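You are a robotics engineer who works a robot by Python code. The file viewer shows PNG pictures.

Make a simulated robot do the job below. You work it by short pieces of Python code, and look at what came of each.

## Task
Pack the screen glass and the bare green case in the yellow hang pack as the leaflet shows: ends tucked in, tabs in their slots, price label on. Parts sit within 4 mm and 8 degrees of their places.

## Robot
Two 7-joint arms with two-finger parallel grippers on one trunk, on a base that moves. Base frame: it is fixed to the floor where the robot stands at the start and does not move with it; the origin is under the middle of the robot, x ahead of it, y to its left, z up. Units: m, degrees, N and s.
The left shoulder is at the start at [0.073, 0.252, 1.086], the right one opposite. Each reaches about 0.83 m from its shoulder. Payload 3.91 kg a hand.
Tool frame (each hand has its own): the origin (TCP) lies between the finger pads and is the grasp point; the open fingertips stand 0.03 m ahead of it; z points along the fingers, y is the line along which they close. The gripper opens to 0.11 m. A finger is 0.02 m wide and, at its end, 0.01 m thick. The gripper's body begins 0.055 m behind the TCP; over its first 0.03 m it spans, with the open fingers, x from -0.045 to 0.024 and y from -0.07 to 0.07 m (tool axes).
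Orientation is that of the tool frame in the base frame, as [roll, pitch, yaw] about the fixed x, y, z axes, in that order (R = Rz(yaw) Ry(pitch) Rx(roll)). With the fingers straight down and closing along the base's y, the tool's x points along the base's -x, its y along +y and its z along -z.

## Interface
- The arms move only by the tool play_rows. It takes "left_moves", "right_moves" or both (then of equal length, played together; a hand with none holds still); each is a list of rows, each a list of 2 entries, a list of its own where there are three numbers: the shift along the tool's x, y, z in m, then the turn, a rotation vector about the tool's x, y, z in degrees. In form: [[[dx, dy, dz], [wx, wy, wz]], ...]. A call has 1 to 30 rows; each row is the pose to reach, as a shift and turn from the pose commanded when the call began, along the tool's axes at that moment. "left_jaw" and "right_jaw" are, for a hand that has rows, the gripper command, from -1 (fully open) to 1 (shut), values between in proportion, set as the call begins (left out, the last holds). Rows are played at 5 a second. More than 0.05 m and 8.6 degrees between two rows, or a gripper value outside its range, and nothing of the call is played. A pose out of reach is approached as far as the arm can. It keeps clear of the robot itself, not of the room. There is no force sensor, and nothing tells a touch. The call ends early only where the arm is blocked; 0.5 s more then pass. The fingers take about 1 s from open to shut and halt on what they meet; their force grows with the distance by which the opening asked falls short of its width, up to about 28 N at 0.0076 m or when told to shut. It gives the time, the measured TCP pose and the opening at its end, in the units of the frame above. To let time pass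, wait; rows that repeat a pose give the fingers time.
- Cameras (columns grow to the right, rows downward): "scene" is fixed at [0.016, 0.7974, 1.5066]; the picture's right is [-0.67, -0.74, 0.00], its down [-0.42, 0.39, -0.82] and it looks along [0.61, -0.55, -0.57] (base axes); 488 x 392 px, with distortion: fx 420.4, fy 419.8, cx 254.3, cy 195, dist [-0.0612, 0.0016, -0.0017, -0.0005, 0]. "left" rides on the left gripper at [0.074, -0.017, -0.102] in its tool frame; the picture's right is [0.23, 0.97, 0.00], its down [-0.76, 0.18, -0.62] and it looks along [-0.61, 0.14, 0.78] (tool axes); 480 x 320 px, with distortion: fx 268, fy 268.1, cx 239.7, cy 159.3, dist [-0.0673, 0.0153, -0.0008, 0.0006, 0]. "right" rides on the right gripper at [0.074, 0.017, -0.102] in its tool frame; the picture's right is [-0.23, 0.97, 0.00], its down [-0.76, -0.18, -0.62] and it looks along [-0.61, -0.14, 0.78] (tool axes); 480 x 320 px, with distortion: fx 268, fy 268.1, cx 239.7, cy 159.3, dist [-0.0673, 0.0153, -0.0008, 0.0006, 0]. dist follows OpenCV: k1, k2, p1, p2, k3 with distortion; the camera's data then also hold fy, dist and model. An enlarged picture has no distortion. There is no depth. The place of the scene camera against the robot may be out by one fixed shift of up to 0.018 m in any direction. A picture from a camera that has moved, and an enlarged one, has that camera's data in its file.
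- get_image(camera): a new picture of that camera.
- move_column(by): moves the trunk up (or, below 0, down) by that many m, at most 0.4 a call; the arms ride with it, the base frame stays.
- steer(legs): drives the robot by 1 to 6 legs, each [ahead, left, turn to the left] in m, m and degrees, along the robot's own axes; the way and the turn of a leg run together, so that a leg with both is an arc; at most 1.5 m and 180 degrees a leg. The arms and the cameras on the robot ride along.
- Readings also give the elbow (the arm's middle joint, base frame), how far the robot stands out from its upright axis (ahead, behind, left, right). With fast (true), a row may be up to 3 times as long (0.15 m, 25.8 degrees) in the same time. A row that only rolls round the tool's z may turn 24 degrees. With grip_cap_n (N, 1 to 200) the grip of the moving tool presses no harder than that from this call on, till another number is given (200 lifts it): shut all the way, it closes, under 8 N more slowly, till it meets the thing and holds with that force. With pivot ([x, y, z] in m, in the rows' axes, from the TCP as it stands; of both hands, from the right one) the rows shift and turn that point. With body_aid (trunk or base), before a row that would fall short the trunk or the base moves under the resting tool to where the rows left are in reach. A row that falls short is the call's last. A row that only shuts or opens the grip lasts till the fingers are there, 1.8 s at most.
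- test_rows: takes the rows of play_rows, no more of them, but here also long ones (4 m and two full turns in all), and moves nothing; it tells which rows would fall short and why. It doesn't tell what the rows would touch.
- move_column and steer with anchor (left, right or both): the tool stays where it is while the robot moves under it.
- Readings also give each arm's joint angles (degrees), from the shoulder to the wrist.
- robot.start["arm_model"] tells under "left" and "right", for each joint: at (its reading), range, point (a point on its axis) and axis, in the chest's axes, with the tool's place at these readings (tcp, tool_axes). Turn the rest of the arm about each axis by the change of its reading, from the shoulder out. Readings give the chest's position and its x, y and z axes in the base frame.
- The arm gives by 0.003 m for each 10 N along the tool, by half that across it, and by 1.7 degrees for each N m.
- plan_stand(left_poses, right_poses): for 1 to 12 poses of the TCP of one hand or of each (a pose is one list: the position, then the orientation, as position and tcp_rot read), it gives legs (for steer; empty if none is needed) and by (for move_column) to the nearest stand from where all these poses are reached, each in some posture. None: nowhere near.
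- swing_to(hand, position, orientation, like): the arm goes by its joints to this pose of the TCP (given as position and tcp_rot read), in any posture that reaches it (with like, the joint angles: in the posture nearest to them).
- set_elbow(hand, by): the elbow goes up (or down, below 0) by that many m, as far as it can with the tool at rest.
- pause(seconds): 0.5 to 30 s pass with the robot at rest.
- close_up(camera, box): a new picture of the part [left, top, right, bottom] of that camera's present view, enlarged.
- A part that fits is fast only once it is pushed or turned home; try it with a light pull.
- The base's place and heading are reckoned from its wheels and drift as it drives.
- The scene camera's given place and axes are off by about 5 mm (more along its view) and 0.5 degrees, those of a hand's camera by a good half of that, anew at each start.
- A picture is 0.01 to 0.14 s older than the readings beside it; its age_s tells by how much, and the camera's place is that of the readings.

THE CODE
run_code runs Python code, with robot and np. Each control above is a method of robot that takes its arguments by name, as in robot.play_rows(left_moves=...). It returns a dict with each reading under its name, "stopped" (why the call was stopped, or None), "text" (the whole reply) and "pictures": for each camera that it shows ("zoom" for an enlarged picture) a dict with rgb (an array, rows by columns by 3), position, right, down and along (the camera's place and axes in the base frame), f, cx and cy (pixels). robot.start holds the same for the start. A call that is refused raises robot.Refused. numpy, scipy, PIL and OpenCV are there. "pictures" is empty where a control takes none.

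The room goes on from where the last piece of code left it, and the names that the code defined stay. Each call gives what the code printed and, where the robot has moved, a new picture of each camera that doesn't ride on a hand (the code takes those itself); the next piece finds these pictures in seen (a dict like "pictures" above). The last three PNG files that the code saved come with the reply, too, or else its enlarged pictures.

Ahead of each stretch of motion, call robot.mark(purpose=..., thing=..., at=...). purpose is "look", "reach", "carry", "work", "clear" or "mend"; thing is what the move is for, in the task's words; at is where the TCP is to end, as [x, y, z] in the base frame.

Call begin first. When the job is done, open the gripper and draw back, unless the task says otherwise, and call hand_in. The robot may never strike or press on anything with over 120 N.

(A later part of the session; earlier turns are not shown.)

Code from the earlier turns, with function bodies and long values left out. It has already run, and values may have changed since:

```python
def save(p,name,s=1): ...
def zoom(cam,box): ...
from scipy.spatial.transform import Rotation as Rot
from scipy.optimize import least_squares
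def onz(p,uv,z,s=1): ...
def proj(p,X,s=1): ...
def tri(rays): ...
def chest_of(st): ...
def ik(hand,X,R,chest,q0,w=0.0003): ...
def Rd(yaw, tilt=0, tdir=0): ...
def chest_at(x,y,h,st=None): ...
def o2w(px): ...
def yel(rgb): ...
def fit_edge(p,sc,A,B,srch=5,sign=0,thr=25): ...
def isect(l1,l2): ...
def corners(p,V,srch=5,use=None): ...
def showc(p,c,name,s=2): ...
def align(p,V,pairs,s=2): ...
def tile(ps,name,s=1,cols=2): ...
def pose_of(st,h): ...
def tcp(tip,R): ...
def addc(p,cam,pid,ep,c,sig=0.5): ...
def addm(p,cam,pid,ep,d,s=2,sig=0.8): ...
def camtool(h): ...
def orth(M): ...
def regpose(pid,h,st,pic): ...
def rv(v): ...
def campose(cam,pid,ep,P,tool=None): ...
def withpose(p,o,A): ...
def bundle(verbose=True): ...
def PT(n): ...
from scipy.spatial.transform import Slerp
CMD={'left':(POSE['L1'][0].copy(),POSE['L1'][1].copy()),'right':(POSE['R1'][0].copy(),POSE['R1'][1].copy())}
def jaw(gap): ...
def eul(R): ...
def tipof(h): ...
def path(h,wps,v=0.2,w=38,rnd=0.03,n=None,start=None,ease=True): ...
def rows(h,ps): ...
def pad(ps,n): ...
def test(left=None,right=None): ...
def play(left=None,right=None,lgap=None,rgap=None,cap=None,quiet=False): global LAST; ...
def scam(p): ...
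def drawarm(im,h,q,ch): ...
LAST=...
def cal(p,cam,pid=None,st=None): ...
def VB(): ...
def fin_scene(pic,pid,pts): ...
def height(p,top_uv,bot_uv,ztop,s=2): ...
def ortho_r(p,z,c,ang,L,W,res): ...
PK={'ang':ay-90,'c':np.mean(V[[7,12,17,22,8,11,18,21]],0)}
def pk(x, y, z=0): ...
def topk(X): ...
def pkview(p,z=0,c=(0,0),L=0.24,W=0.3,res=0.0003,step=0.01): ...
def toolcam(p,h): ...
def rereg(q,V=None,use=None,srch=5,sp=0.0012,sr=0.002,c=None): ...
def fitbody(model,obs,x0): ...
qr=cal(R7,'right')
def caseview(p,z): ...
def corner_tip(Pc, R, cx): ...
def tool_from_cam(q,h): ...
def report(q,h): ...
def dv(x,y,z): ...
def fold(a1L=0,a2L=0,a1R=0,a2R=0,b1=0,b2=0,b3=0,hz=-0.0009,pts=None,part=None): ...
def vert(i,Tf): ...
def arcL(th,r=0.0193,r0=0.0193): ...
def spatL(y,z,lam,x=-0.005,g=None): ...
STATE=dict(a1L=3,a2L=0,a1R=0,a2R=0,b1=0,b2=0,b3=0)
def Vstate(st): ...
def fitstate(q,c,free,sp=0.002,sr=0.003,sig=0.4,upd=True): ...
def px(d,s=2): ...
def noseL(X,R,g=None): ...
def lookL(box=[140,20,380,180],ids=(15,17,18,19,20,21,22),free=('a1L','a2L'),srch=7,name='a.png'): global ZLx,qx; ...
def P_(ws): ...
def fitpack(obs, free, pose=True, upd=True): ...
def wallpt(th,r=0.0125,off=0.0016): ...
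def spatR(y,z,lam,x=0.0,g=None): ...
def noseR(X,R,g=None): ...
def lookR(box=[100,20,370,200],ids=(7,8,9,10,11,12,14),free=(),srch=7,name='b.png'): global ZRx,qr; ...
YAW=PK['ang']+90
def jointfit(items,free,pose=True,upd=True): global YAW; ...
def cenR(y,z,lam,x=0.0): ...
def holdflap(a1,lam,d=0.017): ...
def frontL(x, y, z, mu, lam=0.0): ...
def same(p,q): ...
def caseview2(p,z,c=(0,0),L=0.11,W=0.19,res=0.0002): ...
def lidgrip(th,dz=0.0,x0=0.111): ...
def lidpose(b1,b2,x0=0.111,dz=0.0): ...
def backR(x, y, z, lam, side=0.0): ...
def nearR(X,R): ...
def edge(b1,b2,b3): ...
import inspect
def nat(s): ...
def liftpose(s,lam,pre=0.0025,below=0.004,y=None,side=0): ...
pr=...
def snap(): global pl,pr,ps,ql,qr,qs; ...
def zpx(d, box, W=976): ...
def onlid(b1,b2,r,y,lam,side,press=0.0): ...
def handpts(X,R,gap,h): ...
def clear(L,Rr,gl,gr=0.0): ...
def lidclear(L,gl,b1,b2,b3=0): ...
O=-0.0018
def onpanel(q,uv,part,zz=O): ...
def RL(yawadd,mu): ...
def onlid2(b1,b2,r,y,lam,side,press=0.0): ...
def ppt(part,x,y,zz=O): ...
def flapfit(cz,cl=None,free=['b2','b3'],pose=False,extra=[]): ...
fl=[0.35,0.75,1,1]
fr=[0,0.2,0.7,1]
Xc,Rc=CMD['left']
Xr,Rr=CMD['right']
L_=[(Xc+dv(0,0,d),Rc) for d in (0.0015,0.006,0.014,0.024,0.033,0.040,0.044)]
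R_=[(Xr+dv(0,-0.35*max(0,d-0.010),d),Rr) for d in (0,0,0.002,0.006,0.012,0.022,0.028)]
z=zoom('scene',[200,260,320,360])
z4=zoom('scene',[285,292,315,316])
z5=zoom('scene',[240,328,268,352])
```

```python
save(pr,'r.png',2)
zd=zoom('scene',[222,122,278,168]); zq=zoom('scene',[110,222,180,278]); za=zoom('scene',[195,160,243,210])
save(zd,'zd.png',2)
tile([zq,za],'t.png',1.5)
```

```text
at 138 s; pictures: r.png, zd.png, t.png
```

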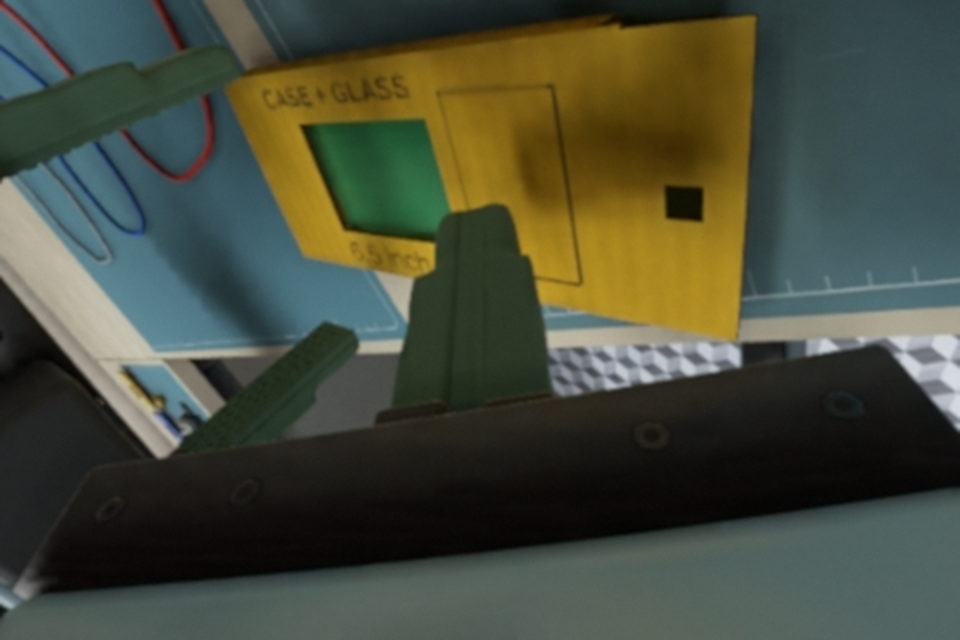

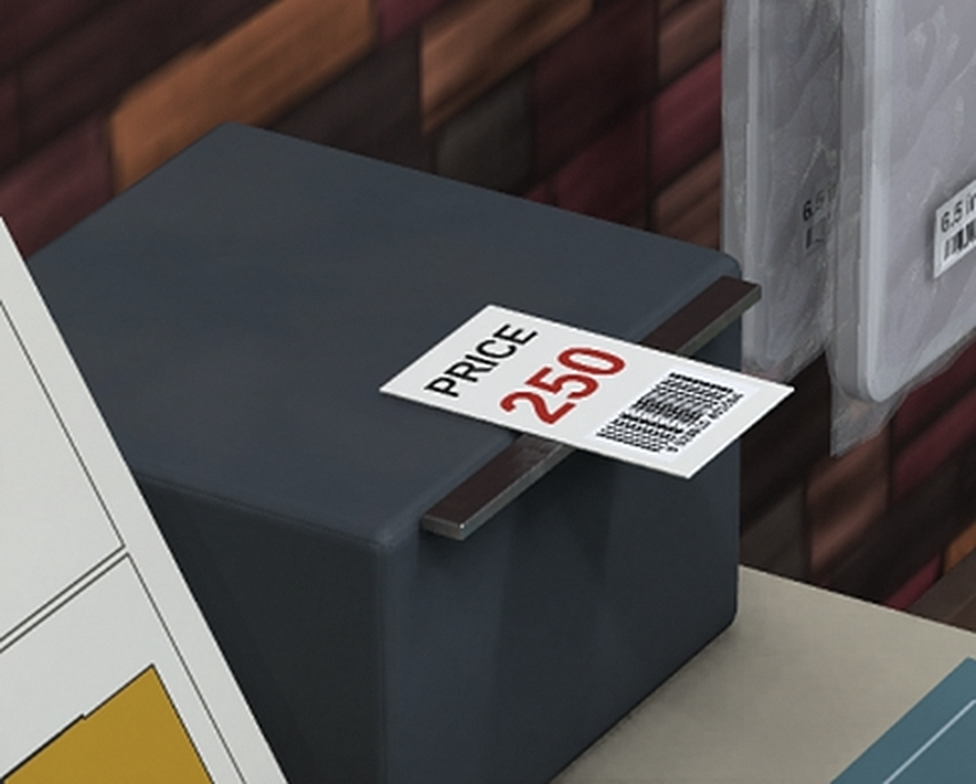

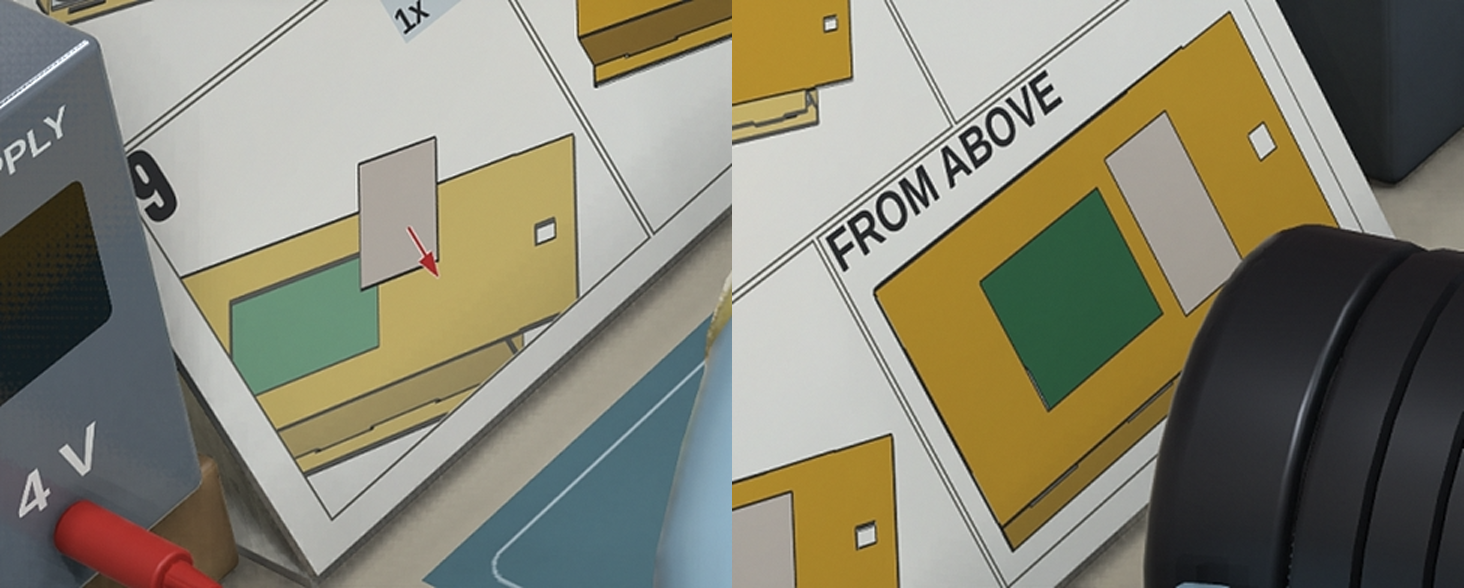

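```python
qd=scam(zd)
labpx=px({'fl':(380,390),'fr':(491,305),'nr':(794,389),'nl':(690,477)})
u=lambda a:(np.array(a)+.5)/2-.5
print('bench z',PK['c'][2]-0.0018)
B=onz(qd,u((737,622)),0.8575); print('foot',B)
for zt in np.arange(0.925,0.941,0.003):
    T=onz(qd,u((738,262)),zt); P4={k:np.ravel(onz(qd,v,zt)) for k,v in labpx.items()}
    print(round(zt,3),np.ravel(T)[:2].round(4),'w',np.linalg.norm(P4['fl']-P4['fr']).round(4),np.linalg.norm(P4['nl']-P4['nr']).round(4),'l',np.linalg.norm(P4['fl']-P4['nl']).round(4),np.linalg.norm(P4['fr']-P4['nr']).round(4),'near mid',((P4['nl']+P4['nr'])/2).round(4))
zt=0.934; P4={k:np.ravel(onz(qd,v,zt)) for k,v in labpx.items()}
ax=(P4['fl']+P4['fr']-P4['nl']-P4['nr']); ax/=np.linalg.norm(ax); hd=np.degrees(np.arctan2(ax[1],ax[0])); print(hd)
nm=(P4['nl']+P4['nr'])/2
for nme,a in (('lipL',(463,530)),('lipR',(761,287)),('top back r',(226,122)),('top front l',(385,545))): p=np.ravel(onz(qd,u(a),zt)); print(nme,p.round(4),'along',((p-nm)@ax).round(4))
print(LAST['text'])
for lean in (0,5,10,15,20):
    R=Rd(hd,lean,hd+180); print(lean,end=' '); test(right=[(tcp(nm+0.012*ax+[0,0,-0.002],R),R)])
```

```text
bench z 0.8591205904568358
foot [ 0.8227 -0.0009  0.8575]
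0.925 [ 0.8303 -0.0074] w 0.0367 0.0363 l 0.0613 0.061 near mid [0.7843 0.0363 0.925 ]
0.928 [ 0.826  -0.0033] w 0.0365 0.0361 l 0.061 0.0607 near mid [0.7803 0.0402 0.928 ]
0.931 [0.8218 0.0009] w 0.0363 0.0359 l 0.0607 0.0604 near mid [0.7763 0.0441 0.931 ]
0.934 [0.8176 0.005 ] w 0.0362 0.0357 l 0.0604 0.0601 near mid [0.7723 0.048  0.934 ]
0.937 [0.8134 0.0092] w 0.036 0.0355 l 0.06 0.0597 near mid [0.7684 0.052  0.937 ]
0.94 [0.8092 0.0133] w 0.0358 0.0353 l 0.0597 0.0594 near mid [0.7644 0.0559 0.94  ]
16.121351680591772
lipL [0.7797 0.1047 0.934 ] along 0.0228
lipR [0.8081 0.0087 0.934 ] along 0.0234
top back r [0.9209 0.0338 0.934 ] along 0.1387
top front l [0.7847 0.1173 0.934 ] along 0.0311
time: 138.0
left_position: [0.4007, 0.443, 0.9363]
left_tcp_rot: [-179.9, 0.0, 87.3]
left_finger_gap: 0.0992
left_joint angles: [116.3, 30.7, -79.2, 109.3, -90.2, 99.5, 150.6]
left_elbow: [0.2366, 0.7032, 1.0749]
right_position: [0.3938, 0.3415, 0.9267]
right_tcp_rot: [-146.2, -1.3, -2.3]
right_finger_gap: 0.0
right_joint angles: [111.7, 30.4, -82.0, 121.9, -106.5, 65.3, 109.6]
right_elbow: [0.4411, -0.0665, 1.0525]
left joints allow a turn about the tool's z of: [320.0, -20.0]
right joints allow a turn about the tool's z of: [90.0, -290.0]
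trunk travel left (down, up): [-0.354, 0.16]
robot x, y, heading: [-0.0205, 0.2185, 15.0]
stands out: [0.529, 0.305, 0.463, 0.459]
chest position: [0.033, 0.2344, 1.1019]
chest axes: [[0.8335, 0.2238, -0.5051], [-0.2593, 0.9658, -0.0001], [0.4878, 0.131, 0.863]]
0 test: right hand would fall short: row 1 (row 1: the arm is stretched; short by 0.037 m and 3.0 degrees; no clear posture reaches the last pose from here; it does with the base 0.1 m ahead and 0.0 to the left; it does with the tool turned by [8.0, -29.0, 0.0] degrees about the base axes; with body_aid the robot looks for a place from which the rows are in reach)
5 test: right hand would fall short: row 1 (row 1: the arm is stretched; short by 0.013 m and 1.0 degrees; no clear posture reaches the last pose from here; it does with the base 0.1 m ahead and 0.0 to the left; it does with the tool turned by [8.0, -29.0, 0.0] degrees about the base axes; with body_aid the robot looks for a place from which the rows are in reach)
10 test: every row is in reach
15 test: every row is in reach
20 test: every row is in reach
at 138 s; pictures: scene
```

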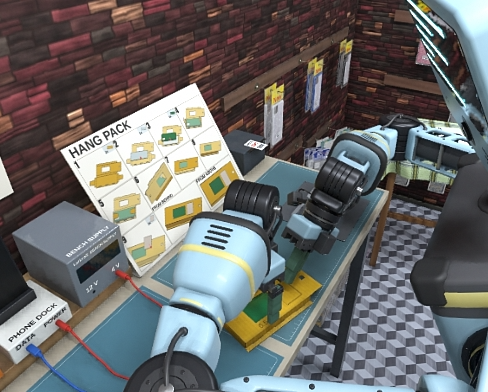

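```python
zt=0.932; P4={k:np.ravel(onz(qd,v,zt)) for k,v in labpx.items()}; nm=(P4['nl']+P4['nr'])/2; LEAN=14
Rlab=Rd(hd,LEAN,hd+180)
pre=nm-0.004*ax+[0,0,0.030]
Rmid=Slerp([0,1],Rot.from_matrix([CMD['right'][1],Rlab]))([0.15,0.85]).as_matrix()
R_=path('right',[(np.array([0.43,0.30,0.955]),Rmid[0]),(pre-0.075*ax+[0,0.015,0.035],Rmid[1]),(pre,Rlab)],v=0.2,rnd=0.05)
L_=path('left',[(np.array([0.40,0.50,0.97]),CMD['left'][1]),(np.array([0.40,0.66,1.00]),Rd(60))],v=0.16,rnd=0.05)
print(len(R_),len(L_),[clear(a,b,0.1,0.05)[0] for a,b in zip(L_[:5],R_[:5])])
if test(left=L_,right=R_):
    robot.mark(purpose='reach',thing='price label',at=R_[-1][0].tolist())
    r=play(left=L_,right=R_,rgap=0.052)
    snap(); save(pr,'r.png',2)
    zd2=zoom('scene',[215,105,295,170]); save(zd2,'zd.png',2)
    z=zoom('scene',[200,260,330,365]); save(z,'z.png',2)
```

```text
18 11 [28, 48, 80, 118, 161]
test: every row is in reach
left t 142.7 tip [0.3994 0.6596 0.998 ] err mm [-0.4 -0.3 -2. ] deg [-0.16  0.32 -0.3 ] gap 0.0992 q [125.4, 53.4, -77.1, 97.1, -84.2, 106.9, 89.6]
right t 142.7 tip [0.7697 0.0472 0.9614] err mm [-1.6  2.9 -0.6] deg [-0.04 -0.22 -0.05] gap 0.0518 q [123.2, 34.0, -79.7, 47.7, -99.4, 87.0, 12.1]
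at 143 s; pictures: scene, r.png, zd.png, z.png
```

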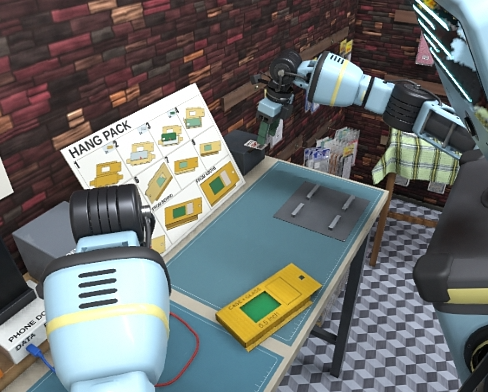

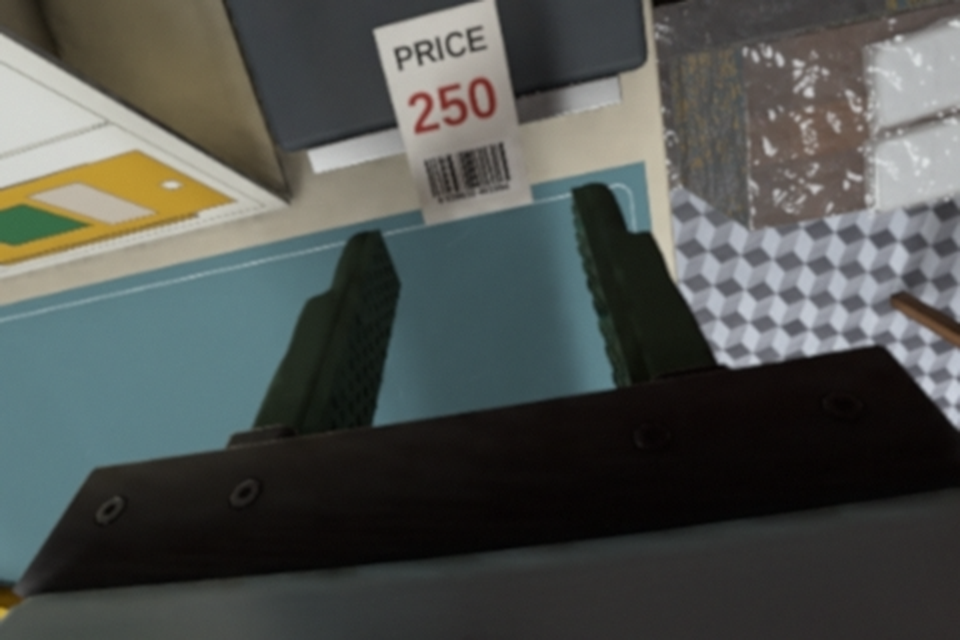

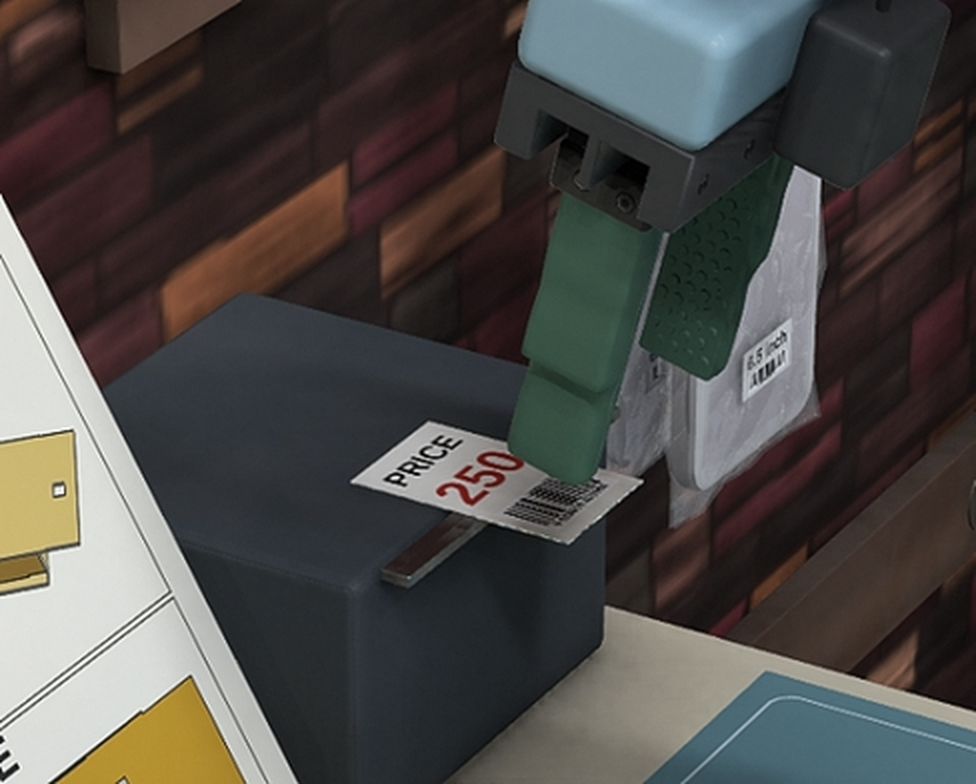

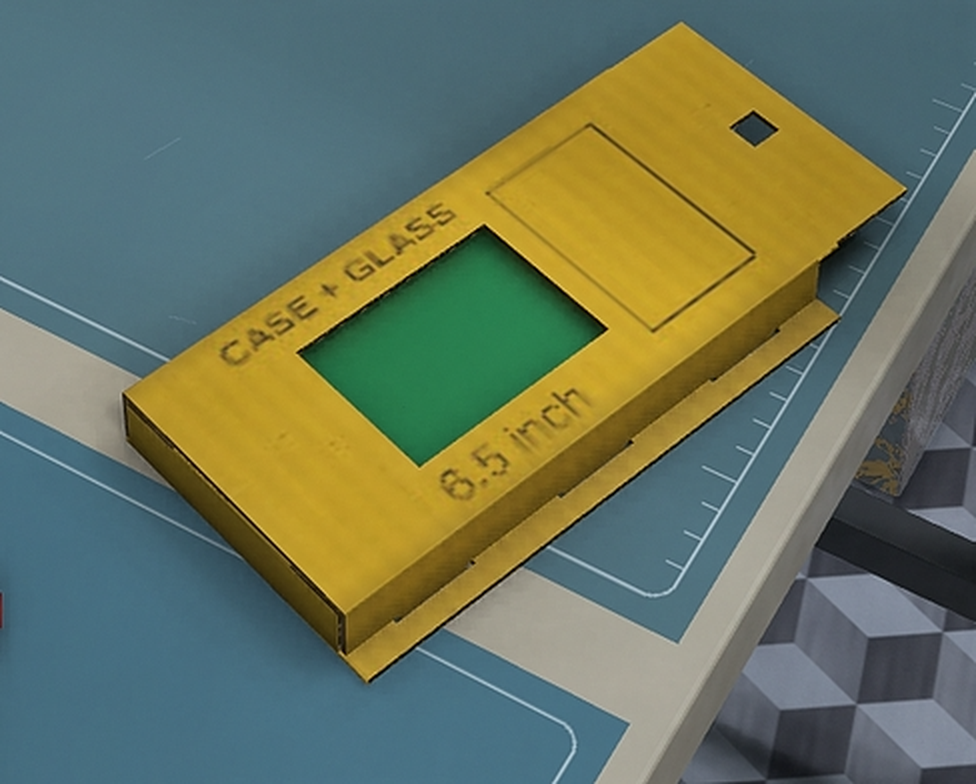

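```python
zr=zoom('right',[160,0,340,120]); save(zr,'zr.png',2)
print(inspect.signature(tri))
rp=px({'fl':(373,30),'nl':(424,226),'nr':(533,203)})
def tri2(pa,ua,pb,ub):
    f=lambda X:np.r_[(proj(pa,X)[0]-ua)/pa['f']*np.linalg.norm(X-pa['position']),(proj(pb,X)[0]-ub)/pb['f']*np.linalg.norm(X-pb['position'])]*1000
    s=least_squares(f,nm); return s.x,np.abs(s.fun).max()
T3={}
for k in rp:
    T3[k],e=tri2(qd,labpx[k],qr,rp[k]); print(k,T3[k].round(4),round(e,2))
print(np.linalg.norm(T3['fl']-T3['nl']),np.linalg.norm(T3['nr']-T3['nl']))
for zt in (0.929,0.931,0.933,0.935):
    H={k:np.ravel(onz(qr,v,zt)) for k,v in rp.items()}; a=H['fl']-H['nl']; b=H['nl']-H['nr']
    print(zt,'l',np.linalg.norm(a).round(4),'w',np.linalg.norm(b).round(4),'hd',np.degrees(np.arctan2(a[1],a[0])).round(1),(np.degrees(np.arctan2(b[1],b[0]))-90).round(1),'nm',((H['nl']+H['nr'])/2).round(4))
X,R=tool_from_cam(qr,'right'); print('tip by cam',X+0.03*R[:,2])
```

```text
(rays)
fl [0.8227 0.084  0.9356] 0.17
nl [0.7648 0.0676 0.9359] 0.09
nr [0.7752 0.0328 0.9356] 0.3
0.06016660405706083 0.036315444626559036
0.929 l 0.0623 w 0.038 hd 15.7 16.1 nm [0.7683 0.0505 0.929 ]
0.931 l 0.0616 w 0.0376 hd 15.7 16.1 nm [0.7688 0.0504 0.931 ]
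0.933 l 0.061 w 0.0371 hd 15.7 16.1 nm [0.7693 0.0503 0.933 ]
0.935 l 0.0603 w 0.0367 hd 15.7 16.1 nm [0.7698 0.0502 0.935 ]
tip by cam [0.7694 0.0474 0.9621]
at 143 s; pictures: zr.png
```

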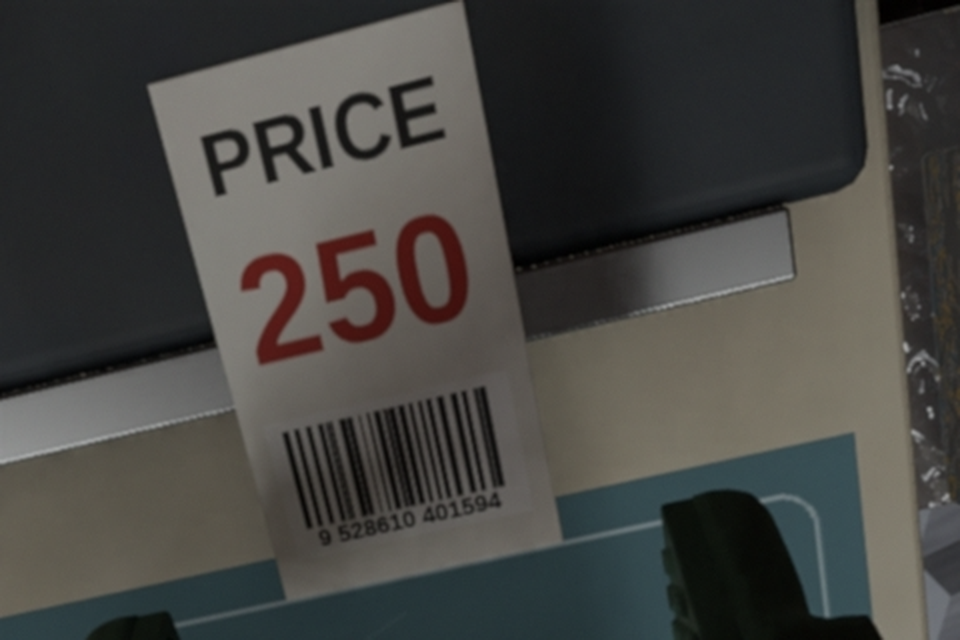

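```python
hd=15.85; ax=np.array([np.cos(np.radians(hd)),np.sin(np.radians(hd)),0]); ay=np.array([-ax[1],ax[0],0]); nm=np.array([0.7700,0.0502,0.9357])
Rlab=Rd(hd,LEAN,hd+180)
tg=nm+0.0105*ax+[0,0,-0.0022]
off=np.array([-0.0016,0.002,0.0003])
R_=path('right',[(tg-off+[0,0,0.010]-0.003*ax,Rlab),(tg-off,Rlab)],v=0.045,rnd=0.008); print(len(R_))
if test(right=R_):
    robot.mark(purpose='reach',thing='price label',at=R_[-1][0].tolist())
    r=play(right=R_)
    X,R=pose_of(r,'right'); e=X+0.03*R[:,2]+[-0.0003,0.0002,0.0006]-tg; print('off along,side,up mm',e@ax*1000,e@ay*1000,e[2]*1000)
    snap(); save(pr,'r.png',2)
    zd2=zoom('scene',[232,125,282,165]); save(zd2,'zd.png',2)
```

```text
5
test: every row is in reach
right t 144.0 tip [0.779  0.0523 0.9361] err mm [-2.8  1.2  2.9] deg [-0.04 -0.22  0.23] gap 0.0518 q [121.1, 31.2, -79.9, 42.6, -99.8, 84.0, 9.9]
off along,side,up mm -1.5195272449297967 -0.16864657525375576 3.216683799625697
at 144 s; pictures: scene, r.png, zd.png
```

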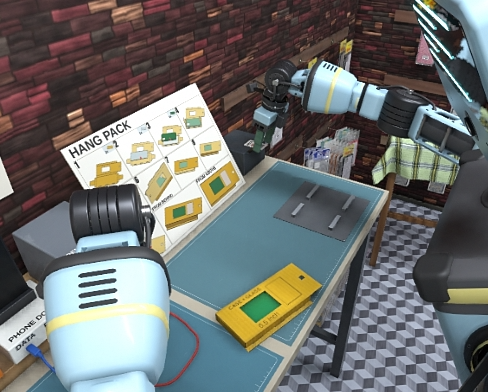

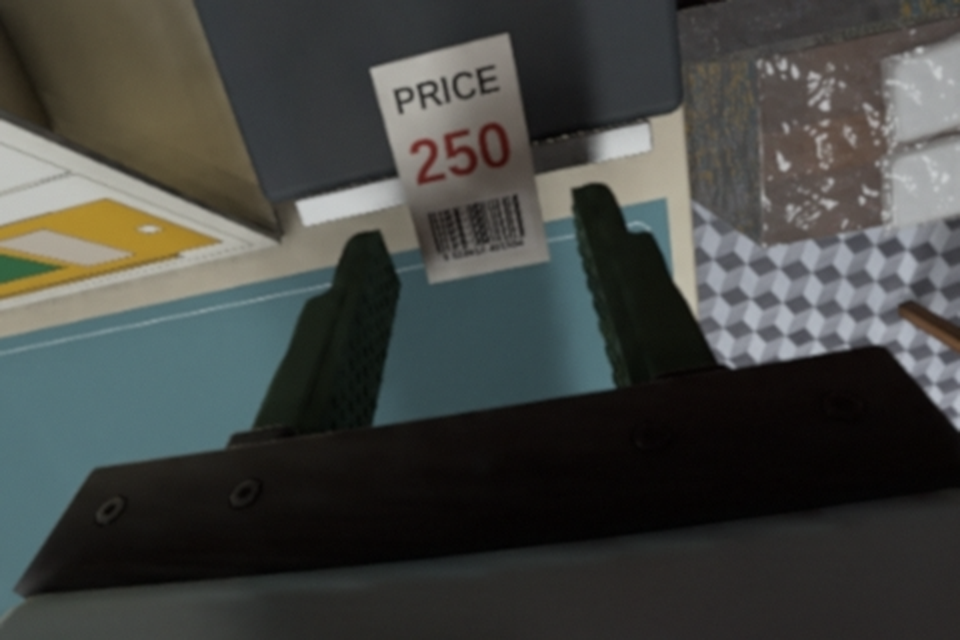

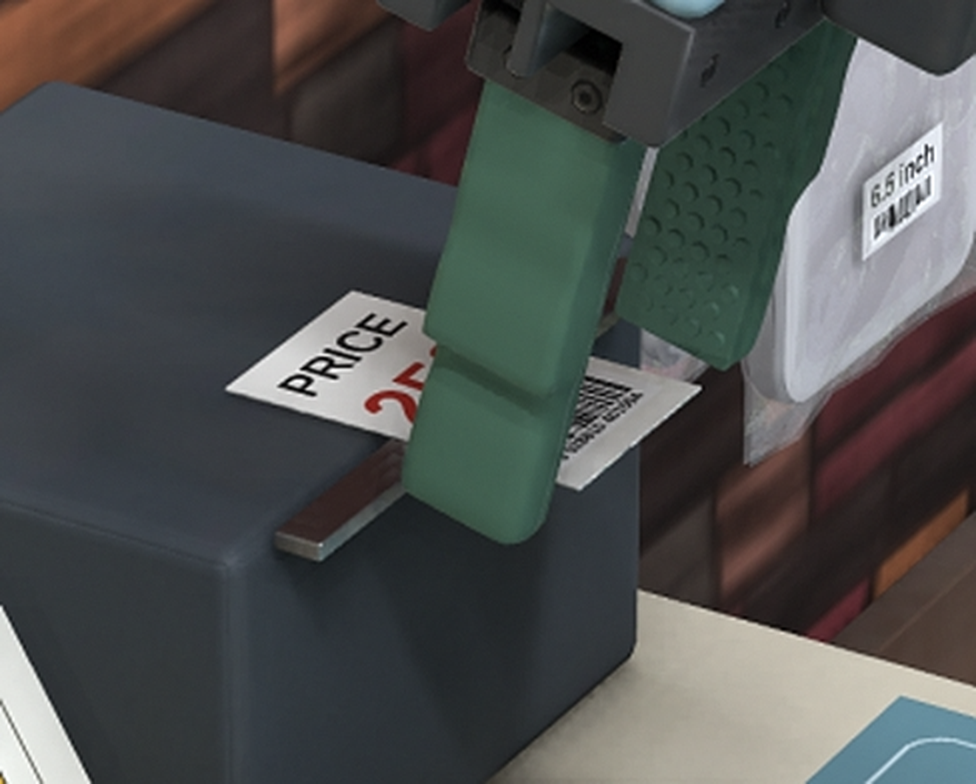

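```python
Xc,Rc=CMD['right']; d=0.0013*ax+np.array([0,0,-0.0036])
R_=[(Xc+d,Rc)]*6
robot.mark(purpose='reach',thing='price label',at=R_[-1][0].tolist())
r=play(right=R_,rgap=0.0,cap=7)
X,R=pose_of(r,'right'); e=X+0.03*R[:,2]+[-0.0003,0.0002,0.0006]-tg; print('off along,side,up mm',e@ax*1000,e@ay*1000,e[2]*1000)
snap(); save(pr,'r.png',2)
zd2=zoom('scene',[232,125,282,165]); save(zd2,'zd.png',2)
```

```text
right t 145.4 tip [0.7819 0.053  0.9316] err mm [-1.2  1.6  2. ] deg [-0.04 -0.22  0.23] gap 0.0356 q [120.8, 30.9, -80.0, 42.1, -99.8, 83.6, 9.7]
off along,side,up mm 1.461398692592976 -0.28730808967209875 -1.2833162003742515
at 145 s; pictures: scene, r.png, zd.png
```

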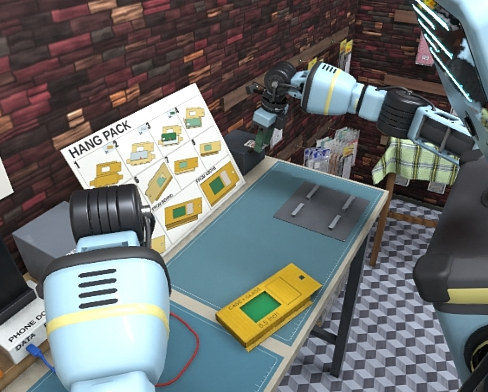

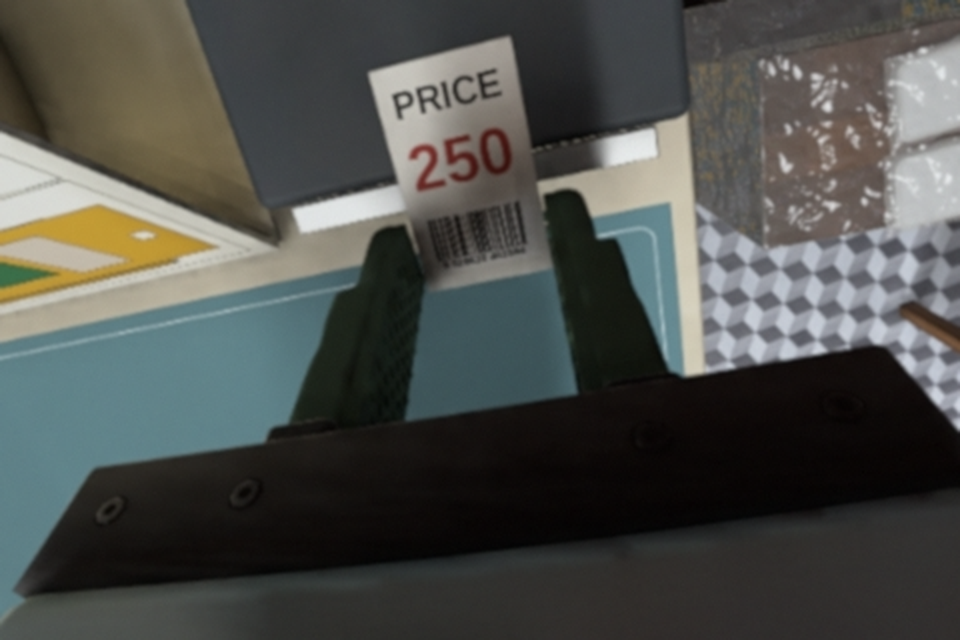

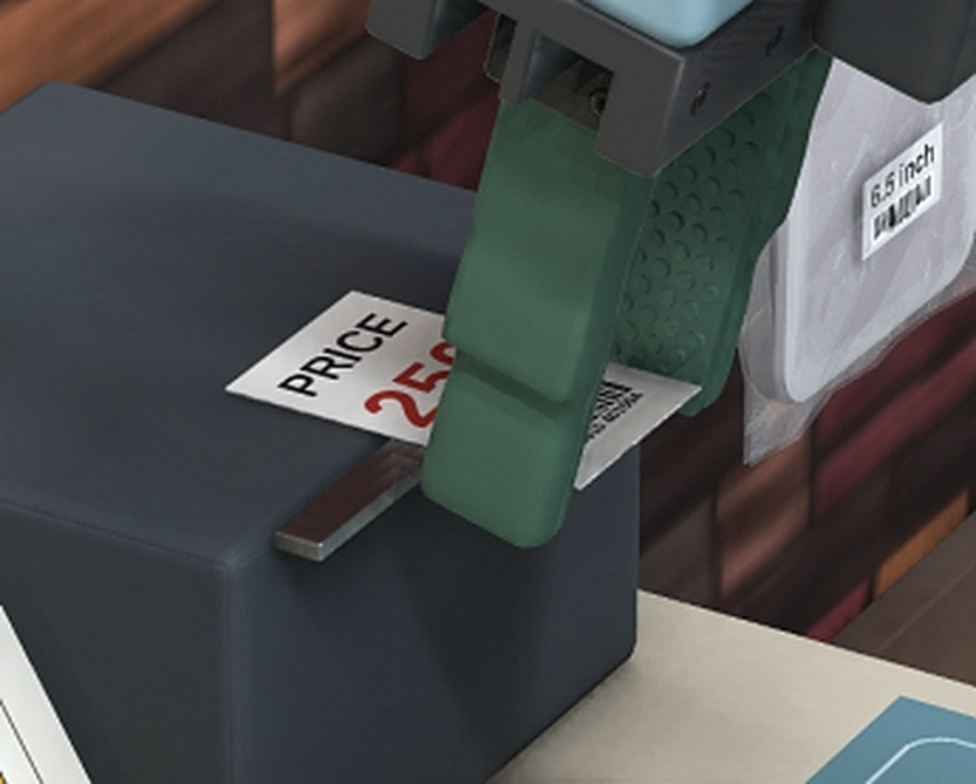

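```python
Xg,Rgr=tool_from_cam(qr,'right'); labT={'o':Rgr.T@(nm-Xg),'ax':Rgr.T@ax}
t0=tipof('right'); Rc=CMD['right'][1]
R_=path('right',[(t0-0.02*ax+[0,0,0.0015],Rc),(t0-0.055*ax+[0,0,0.014],Rc)],v=0.06,rnd=0.012); print(len(R_))
robot.mark(purpose='carry',thing='price label',at=R_[-1][0].tolist())
r=play(right=R_)
snap(); save(pr,'r.png',2)
zd2=zoom('scene',[235,120,300,172]); save(zd2,'zd.png',2)
```

```text
7
right t 147.1 tip [0.7278 0.0382 0.9465] err mm [-2.4  1.9  2.9] deg [-0.13 -0.25  0.2 ] gap 0.0355 q [120.4, 43.7, -79.2, 67.1, -99.5, 87.2, 21.6]
at 147 s; pictures: scene, r.png, zd.png
```

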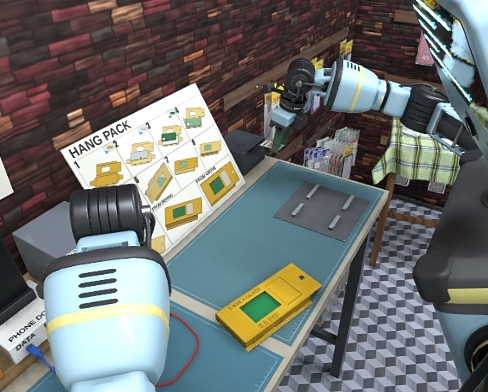

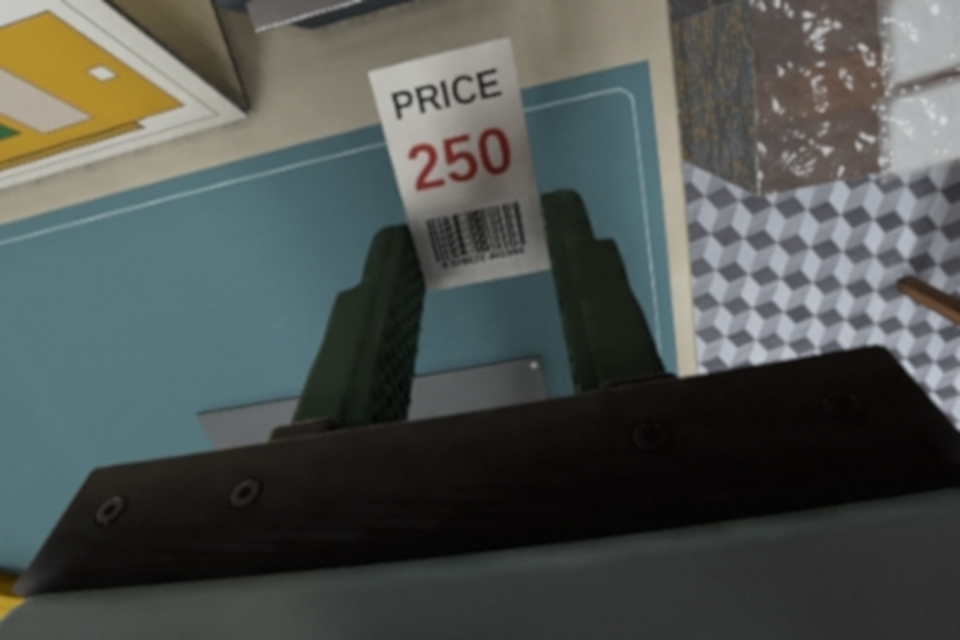

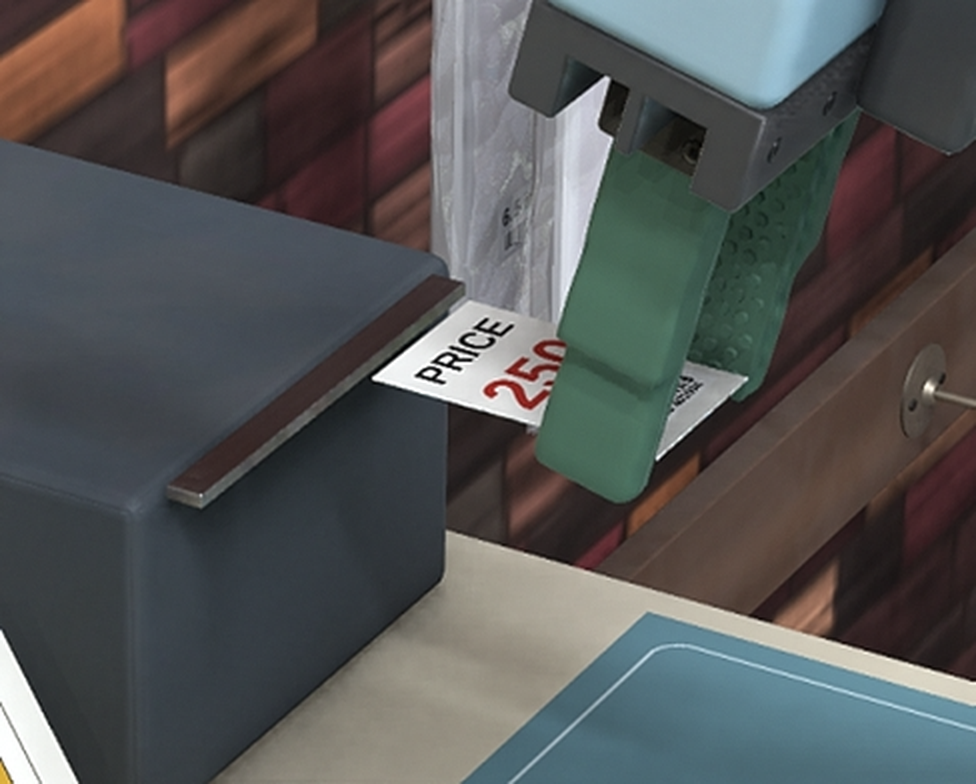

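```python
STATE.update(b1=88,b2=92,b3=90)
qz=scam(z)
cz=px({('lid',.1458,-.119,O):(907,190),('lid',.06,-.119,O):(681,22),('lid',.1268,.0422,O):(419,467),('lid',.1268,-.024,O):(609,328),('lid',.0788,-.024,O):(484,224),('lid',.0788,.0422,O):(297,353),
   ('lid',.1347,-.0317,O):(653,331),('lid',.1347,-.0704,O):(755,256),('lid',.0711,-.0704,O):(589,124),('lid',.0711,-.0317,O):(487,193),('base',-.0519,.0838,0):(368,680),('base',-.0519,-.0837,0):(839,317),('flap',.1612,.0832,O):(347,651),('flap',.1612,-.0832,O):(816,297)})
jointfit([(qz,cz,False)],['b1','b2','b3'],pose=True,upd=True); print(PK)
BC=ppt('lid',.1029,-.05105); print('box centre',BC*1000,'C3',ppt('lid',.1458,0,-.0009)*1000,'tab',ppt('flap',.1636,0,-.0009)*1000)
print({k:np.round(v,4) for k,v in labT.items()})
def placepose(dz,pitch=6.0):
    R=Rd(YAW-90,LEAN-pitch,YAW+90)
    c=labT['o']+0.030*labT['ax']; far=labT['o']+0.060*labT['ax']
    X=pk(*BC)-R@c; X[2]=pk(*BC)[2]+0.0004+dz-(R@far)[2]
    return (X+0.03*R[:,2],R)
t,R=placepose(0); print('tip',topk(t)*1000,'heel true',topk(t-0.009*R[:,0]+0.0008*R[:,2])*1000,'label near',topk(tcp(t,R)+R@labT['o'])*1000)
offR=np.array([-0.0022,0.0012,0.0015])
th,Rh=placepose(0.012)
t0=tipof('right')
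R_=path('right',[(t0-0.06*ax+[0,0.05,0.01],Slerp([0,1],Rot.from_matrix([CMD['right'][1],Rh]))(0.25).as_matrix()),(th-offR+[0.03,-0.03,0.04],Rh),(th-offR,Rh)],v=0.2,rnd=0.04); print(len(R_))
if test(right=R_):
    robot.mark(purpose='carry',thing='price label',at=R_[-1][0].tolist())
    r=play(right=R_)
    snap(); save(pr,'r.png',2)
    z=zoom('scene',[245,245,335,320]); save(z,'z.png',2)
```

```text
pack shift mm [-0.3  0. ] deg 0.51 {'b1': 87.8, 'b2': 92.3, 'b3': 91.3} maxres px 1.8
{'ang': np.float64(-1.6160294387931398), 'c': array([0.3995, 0.4127, 0.8609])}
box centre [  0.2345 -51.05    16.4352] C3 [-42.6644   0.      15.4832] tab [-42.254    0.      -2.3121]
{'o': array([-0.0102, -0.0003,  0.0238]), 'ax': array([0.9693, 0.0042, 0.2458])}
tip [-18.6513 -51.1887  18.6571] heel true [-27.4523 -51.1887  16.6123] label near [-29.588  -50.9248  23.3474]
17
test: every row is in reach
right t 150.8 tip [0.3797 0.3615 0.8906] err mm [-2.   0.7  0.5] deg [ 0.09 -0.2   0.23] gap 0.0355 q [117.1, 7.6, -85.5, 105.7, -99.1, 98.0, 113.6]
at 151 s; pictures: scene, r.png, z.png
```

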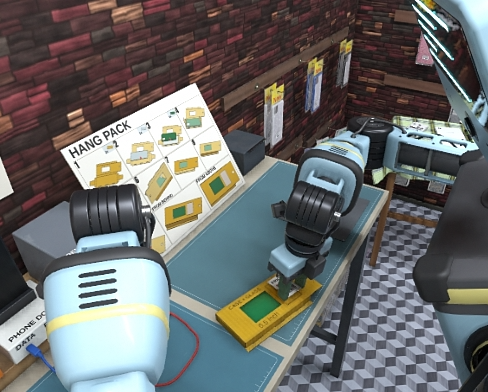

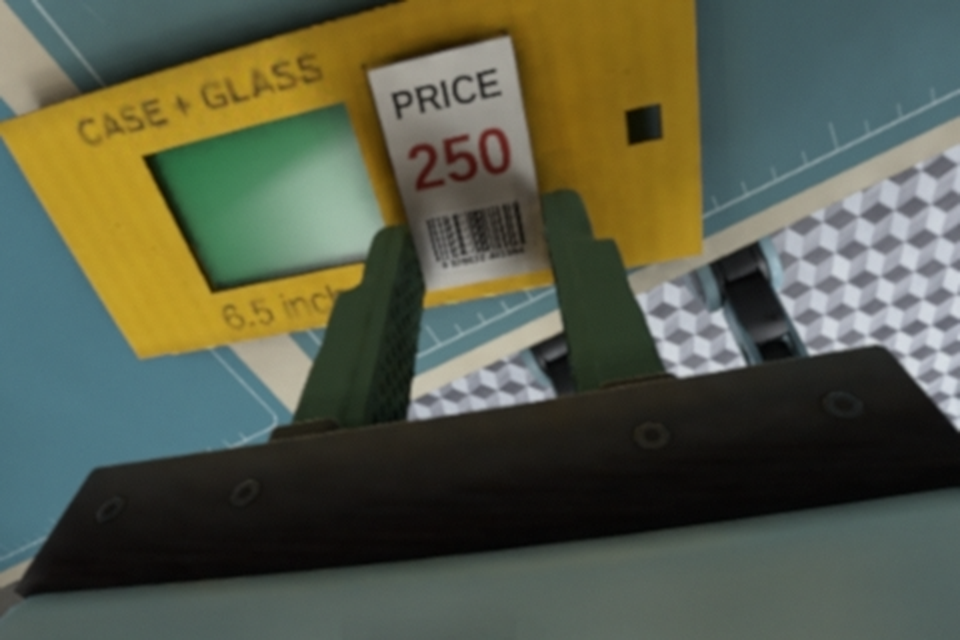

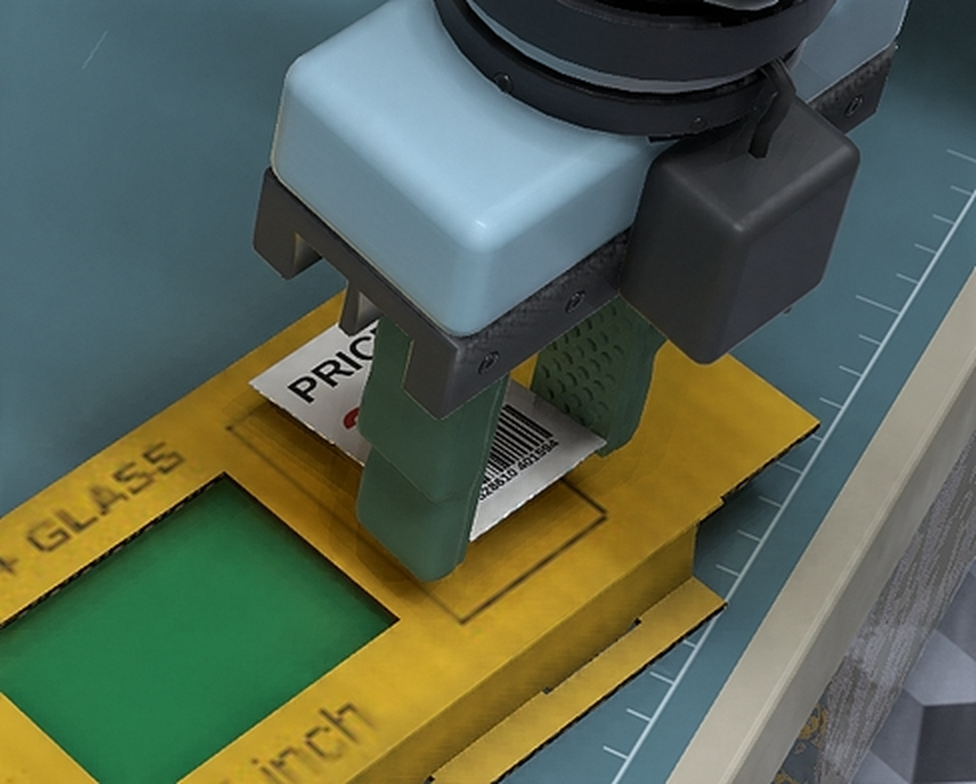

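```python
qz=scam(z)
cz=px({('lid',.1458,-.119,O):(820,426),('lid',.1268,-.024,O):(401,620),('lid',.0788,-.024,O):(222,474),('lid',.1347,-.0317,O):(462,622),('lid',.1347,-.0704,O):(606,518),('lid',.0711,-.0317,O):(228,427),('base',-.0519,-.0837,0):(725,603)})
cr=px({('lid',.1268,.0422,O):(212,293),('lid',.0788,.0422,O):(144,156),('lid',.0788,-.024,O):(344,102),('lid',.1458,-.119,O):(701,254),('lid',.0979,-.099,O):(626,111),('lid',.0979,-.1089,O):(661,102),('lid',.1079,-.1089,O):(663,138),('lid',.1079,-.099,O):(628,146),('lid',.0711,-.0317,O):(364,68)})
Q=jointfit([(qz,cz,False),(qr,cr,True)],[],pose=True,upd=True)
X,R=report(Q[1],'right')
A=px({'fl':(248,384),'nl':(471,541),'nr':(607,439)}); Bp=px({'fl':(367,72),'nl':(428,290),'nr':(551,267)})
for k in A:
    f=lambda Y:np.r_[(proj(Q[0],Y)[0]-A[k])/Q[0]['f']*0.85,(proj(Q[1],Y)[0]-Bp[k])/Q[1]['f']*0.15]*1000
    s=least_squares(f,pk(0,-0.05,0.03)); print(k,(topk(s.x)*1000).round(1),np.abs(s.fun).max().round(2))
print('by grip: near',topk(X+R@labT['o'])*1000,'far',topk(X+R@(labT['o']+0.06*labT['ax']))*1000)
BC=ppt('lid',.1029,-.05105); print(BC*1000)
```

```text
pack shift mm [-0.2  0.4] deg -0.15 {} maxres px 1.3
right tip in pack mm [-17.8 -53.7  31.6] minus cmd [-1.7 -0.9  2.4] rot [-0.01 -0.2   0.15]
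fl [ 30.5 -35.1  28. ] 0.33
nl [-29.3 -35.4  34.1] 0.15
nr [-29.1 -71.6  34.8] 0.16
by grip: near [-28.7625 -53.5295  36.2549] far [ 30.9053 -53.4658  29.9502]
[  0.2345 -51.05    16.4352]
at 151 s; pictures: none, as the robot has not moved
```

```python
t0=tipof('right'); Rc=CMD['right'][1]
R_=path('right',[(t0+dv(-0.0002,0.0023,-0.006),Rc),(t0+dv(-0.0002,0.0025,-0.0122),Rc)],v=0.025,rnd=0.004); print(len(R_))
robot.mark(purpose='carry',thing='price label',at=R_[-1][0].tolist())
r=play(right=R_)
snap(); save(pr,'r.png',2)
z=zoom('scene',[260,270,320,320]); save(z,'z.png',2)
zr=zoom('right',[150,0,350,134]); save(zr,'zr.png',2)
```

```text
4
right t 151.9 tip [0.3808 0.3648 0.8795] err mm [-0.8  1.4  1.6] deg [ 0.19 -0.21  0.24] gap 0.0355 q [116.1, 7.1, -86.4, 104.9, -100.4, 97.1, 113.3]
at 152 s; pictures: scene, r.png, z.png, zr.png
```

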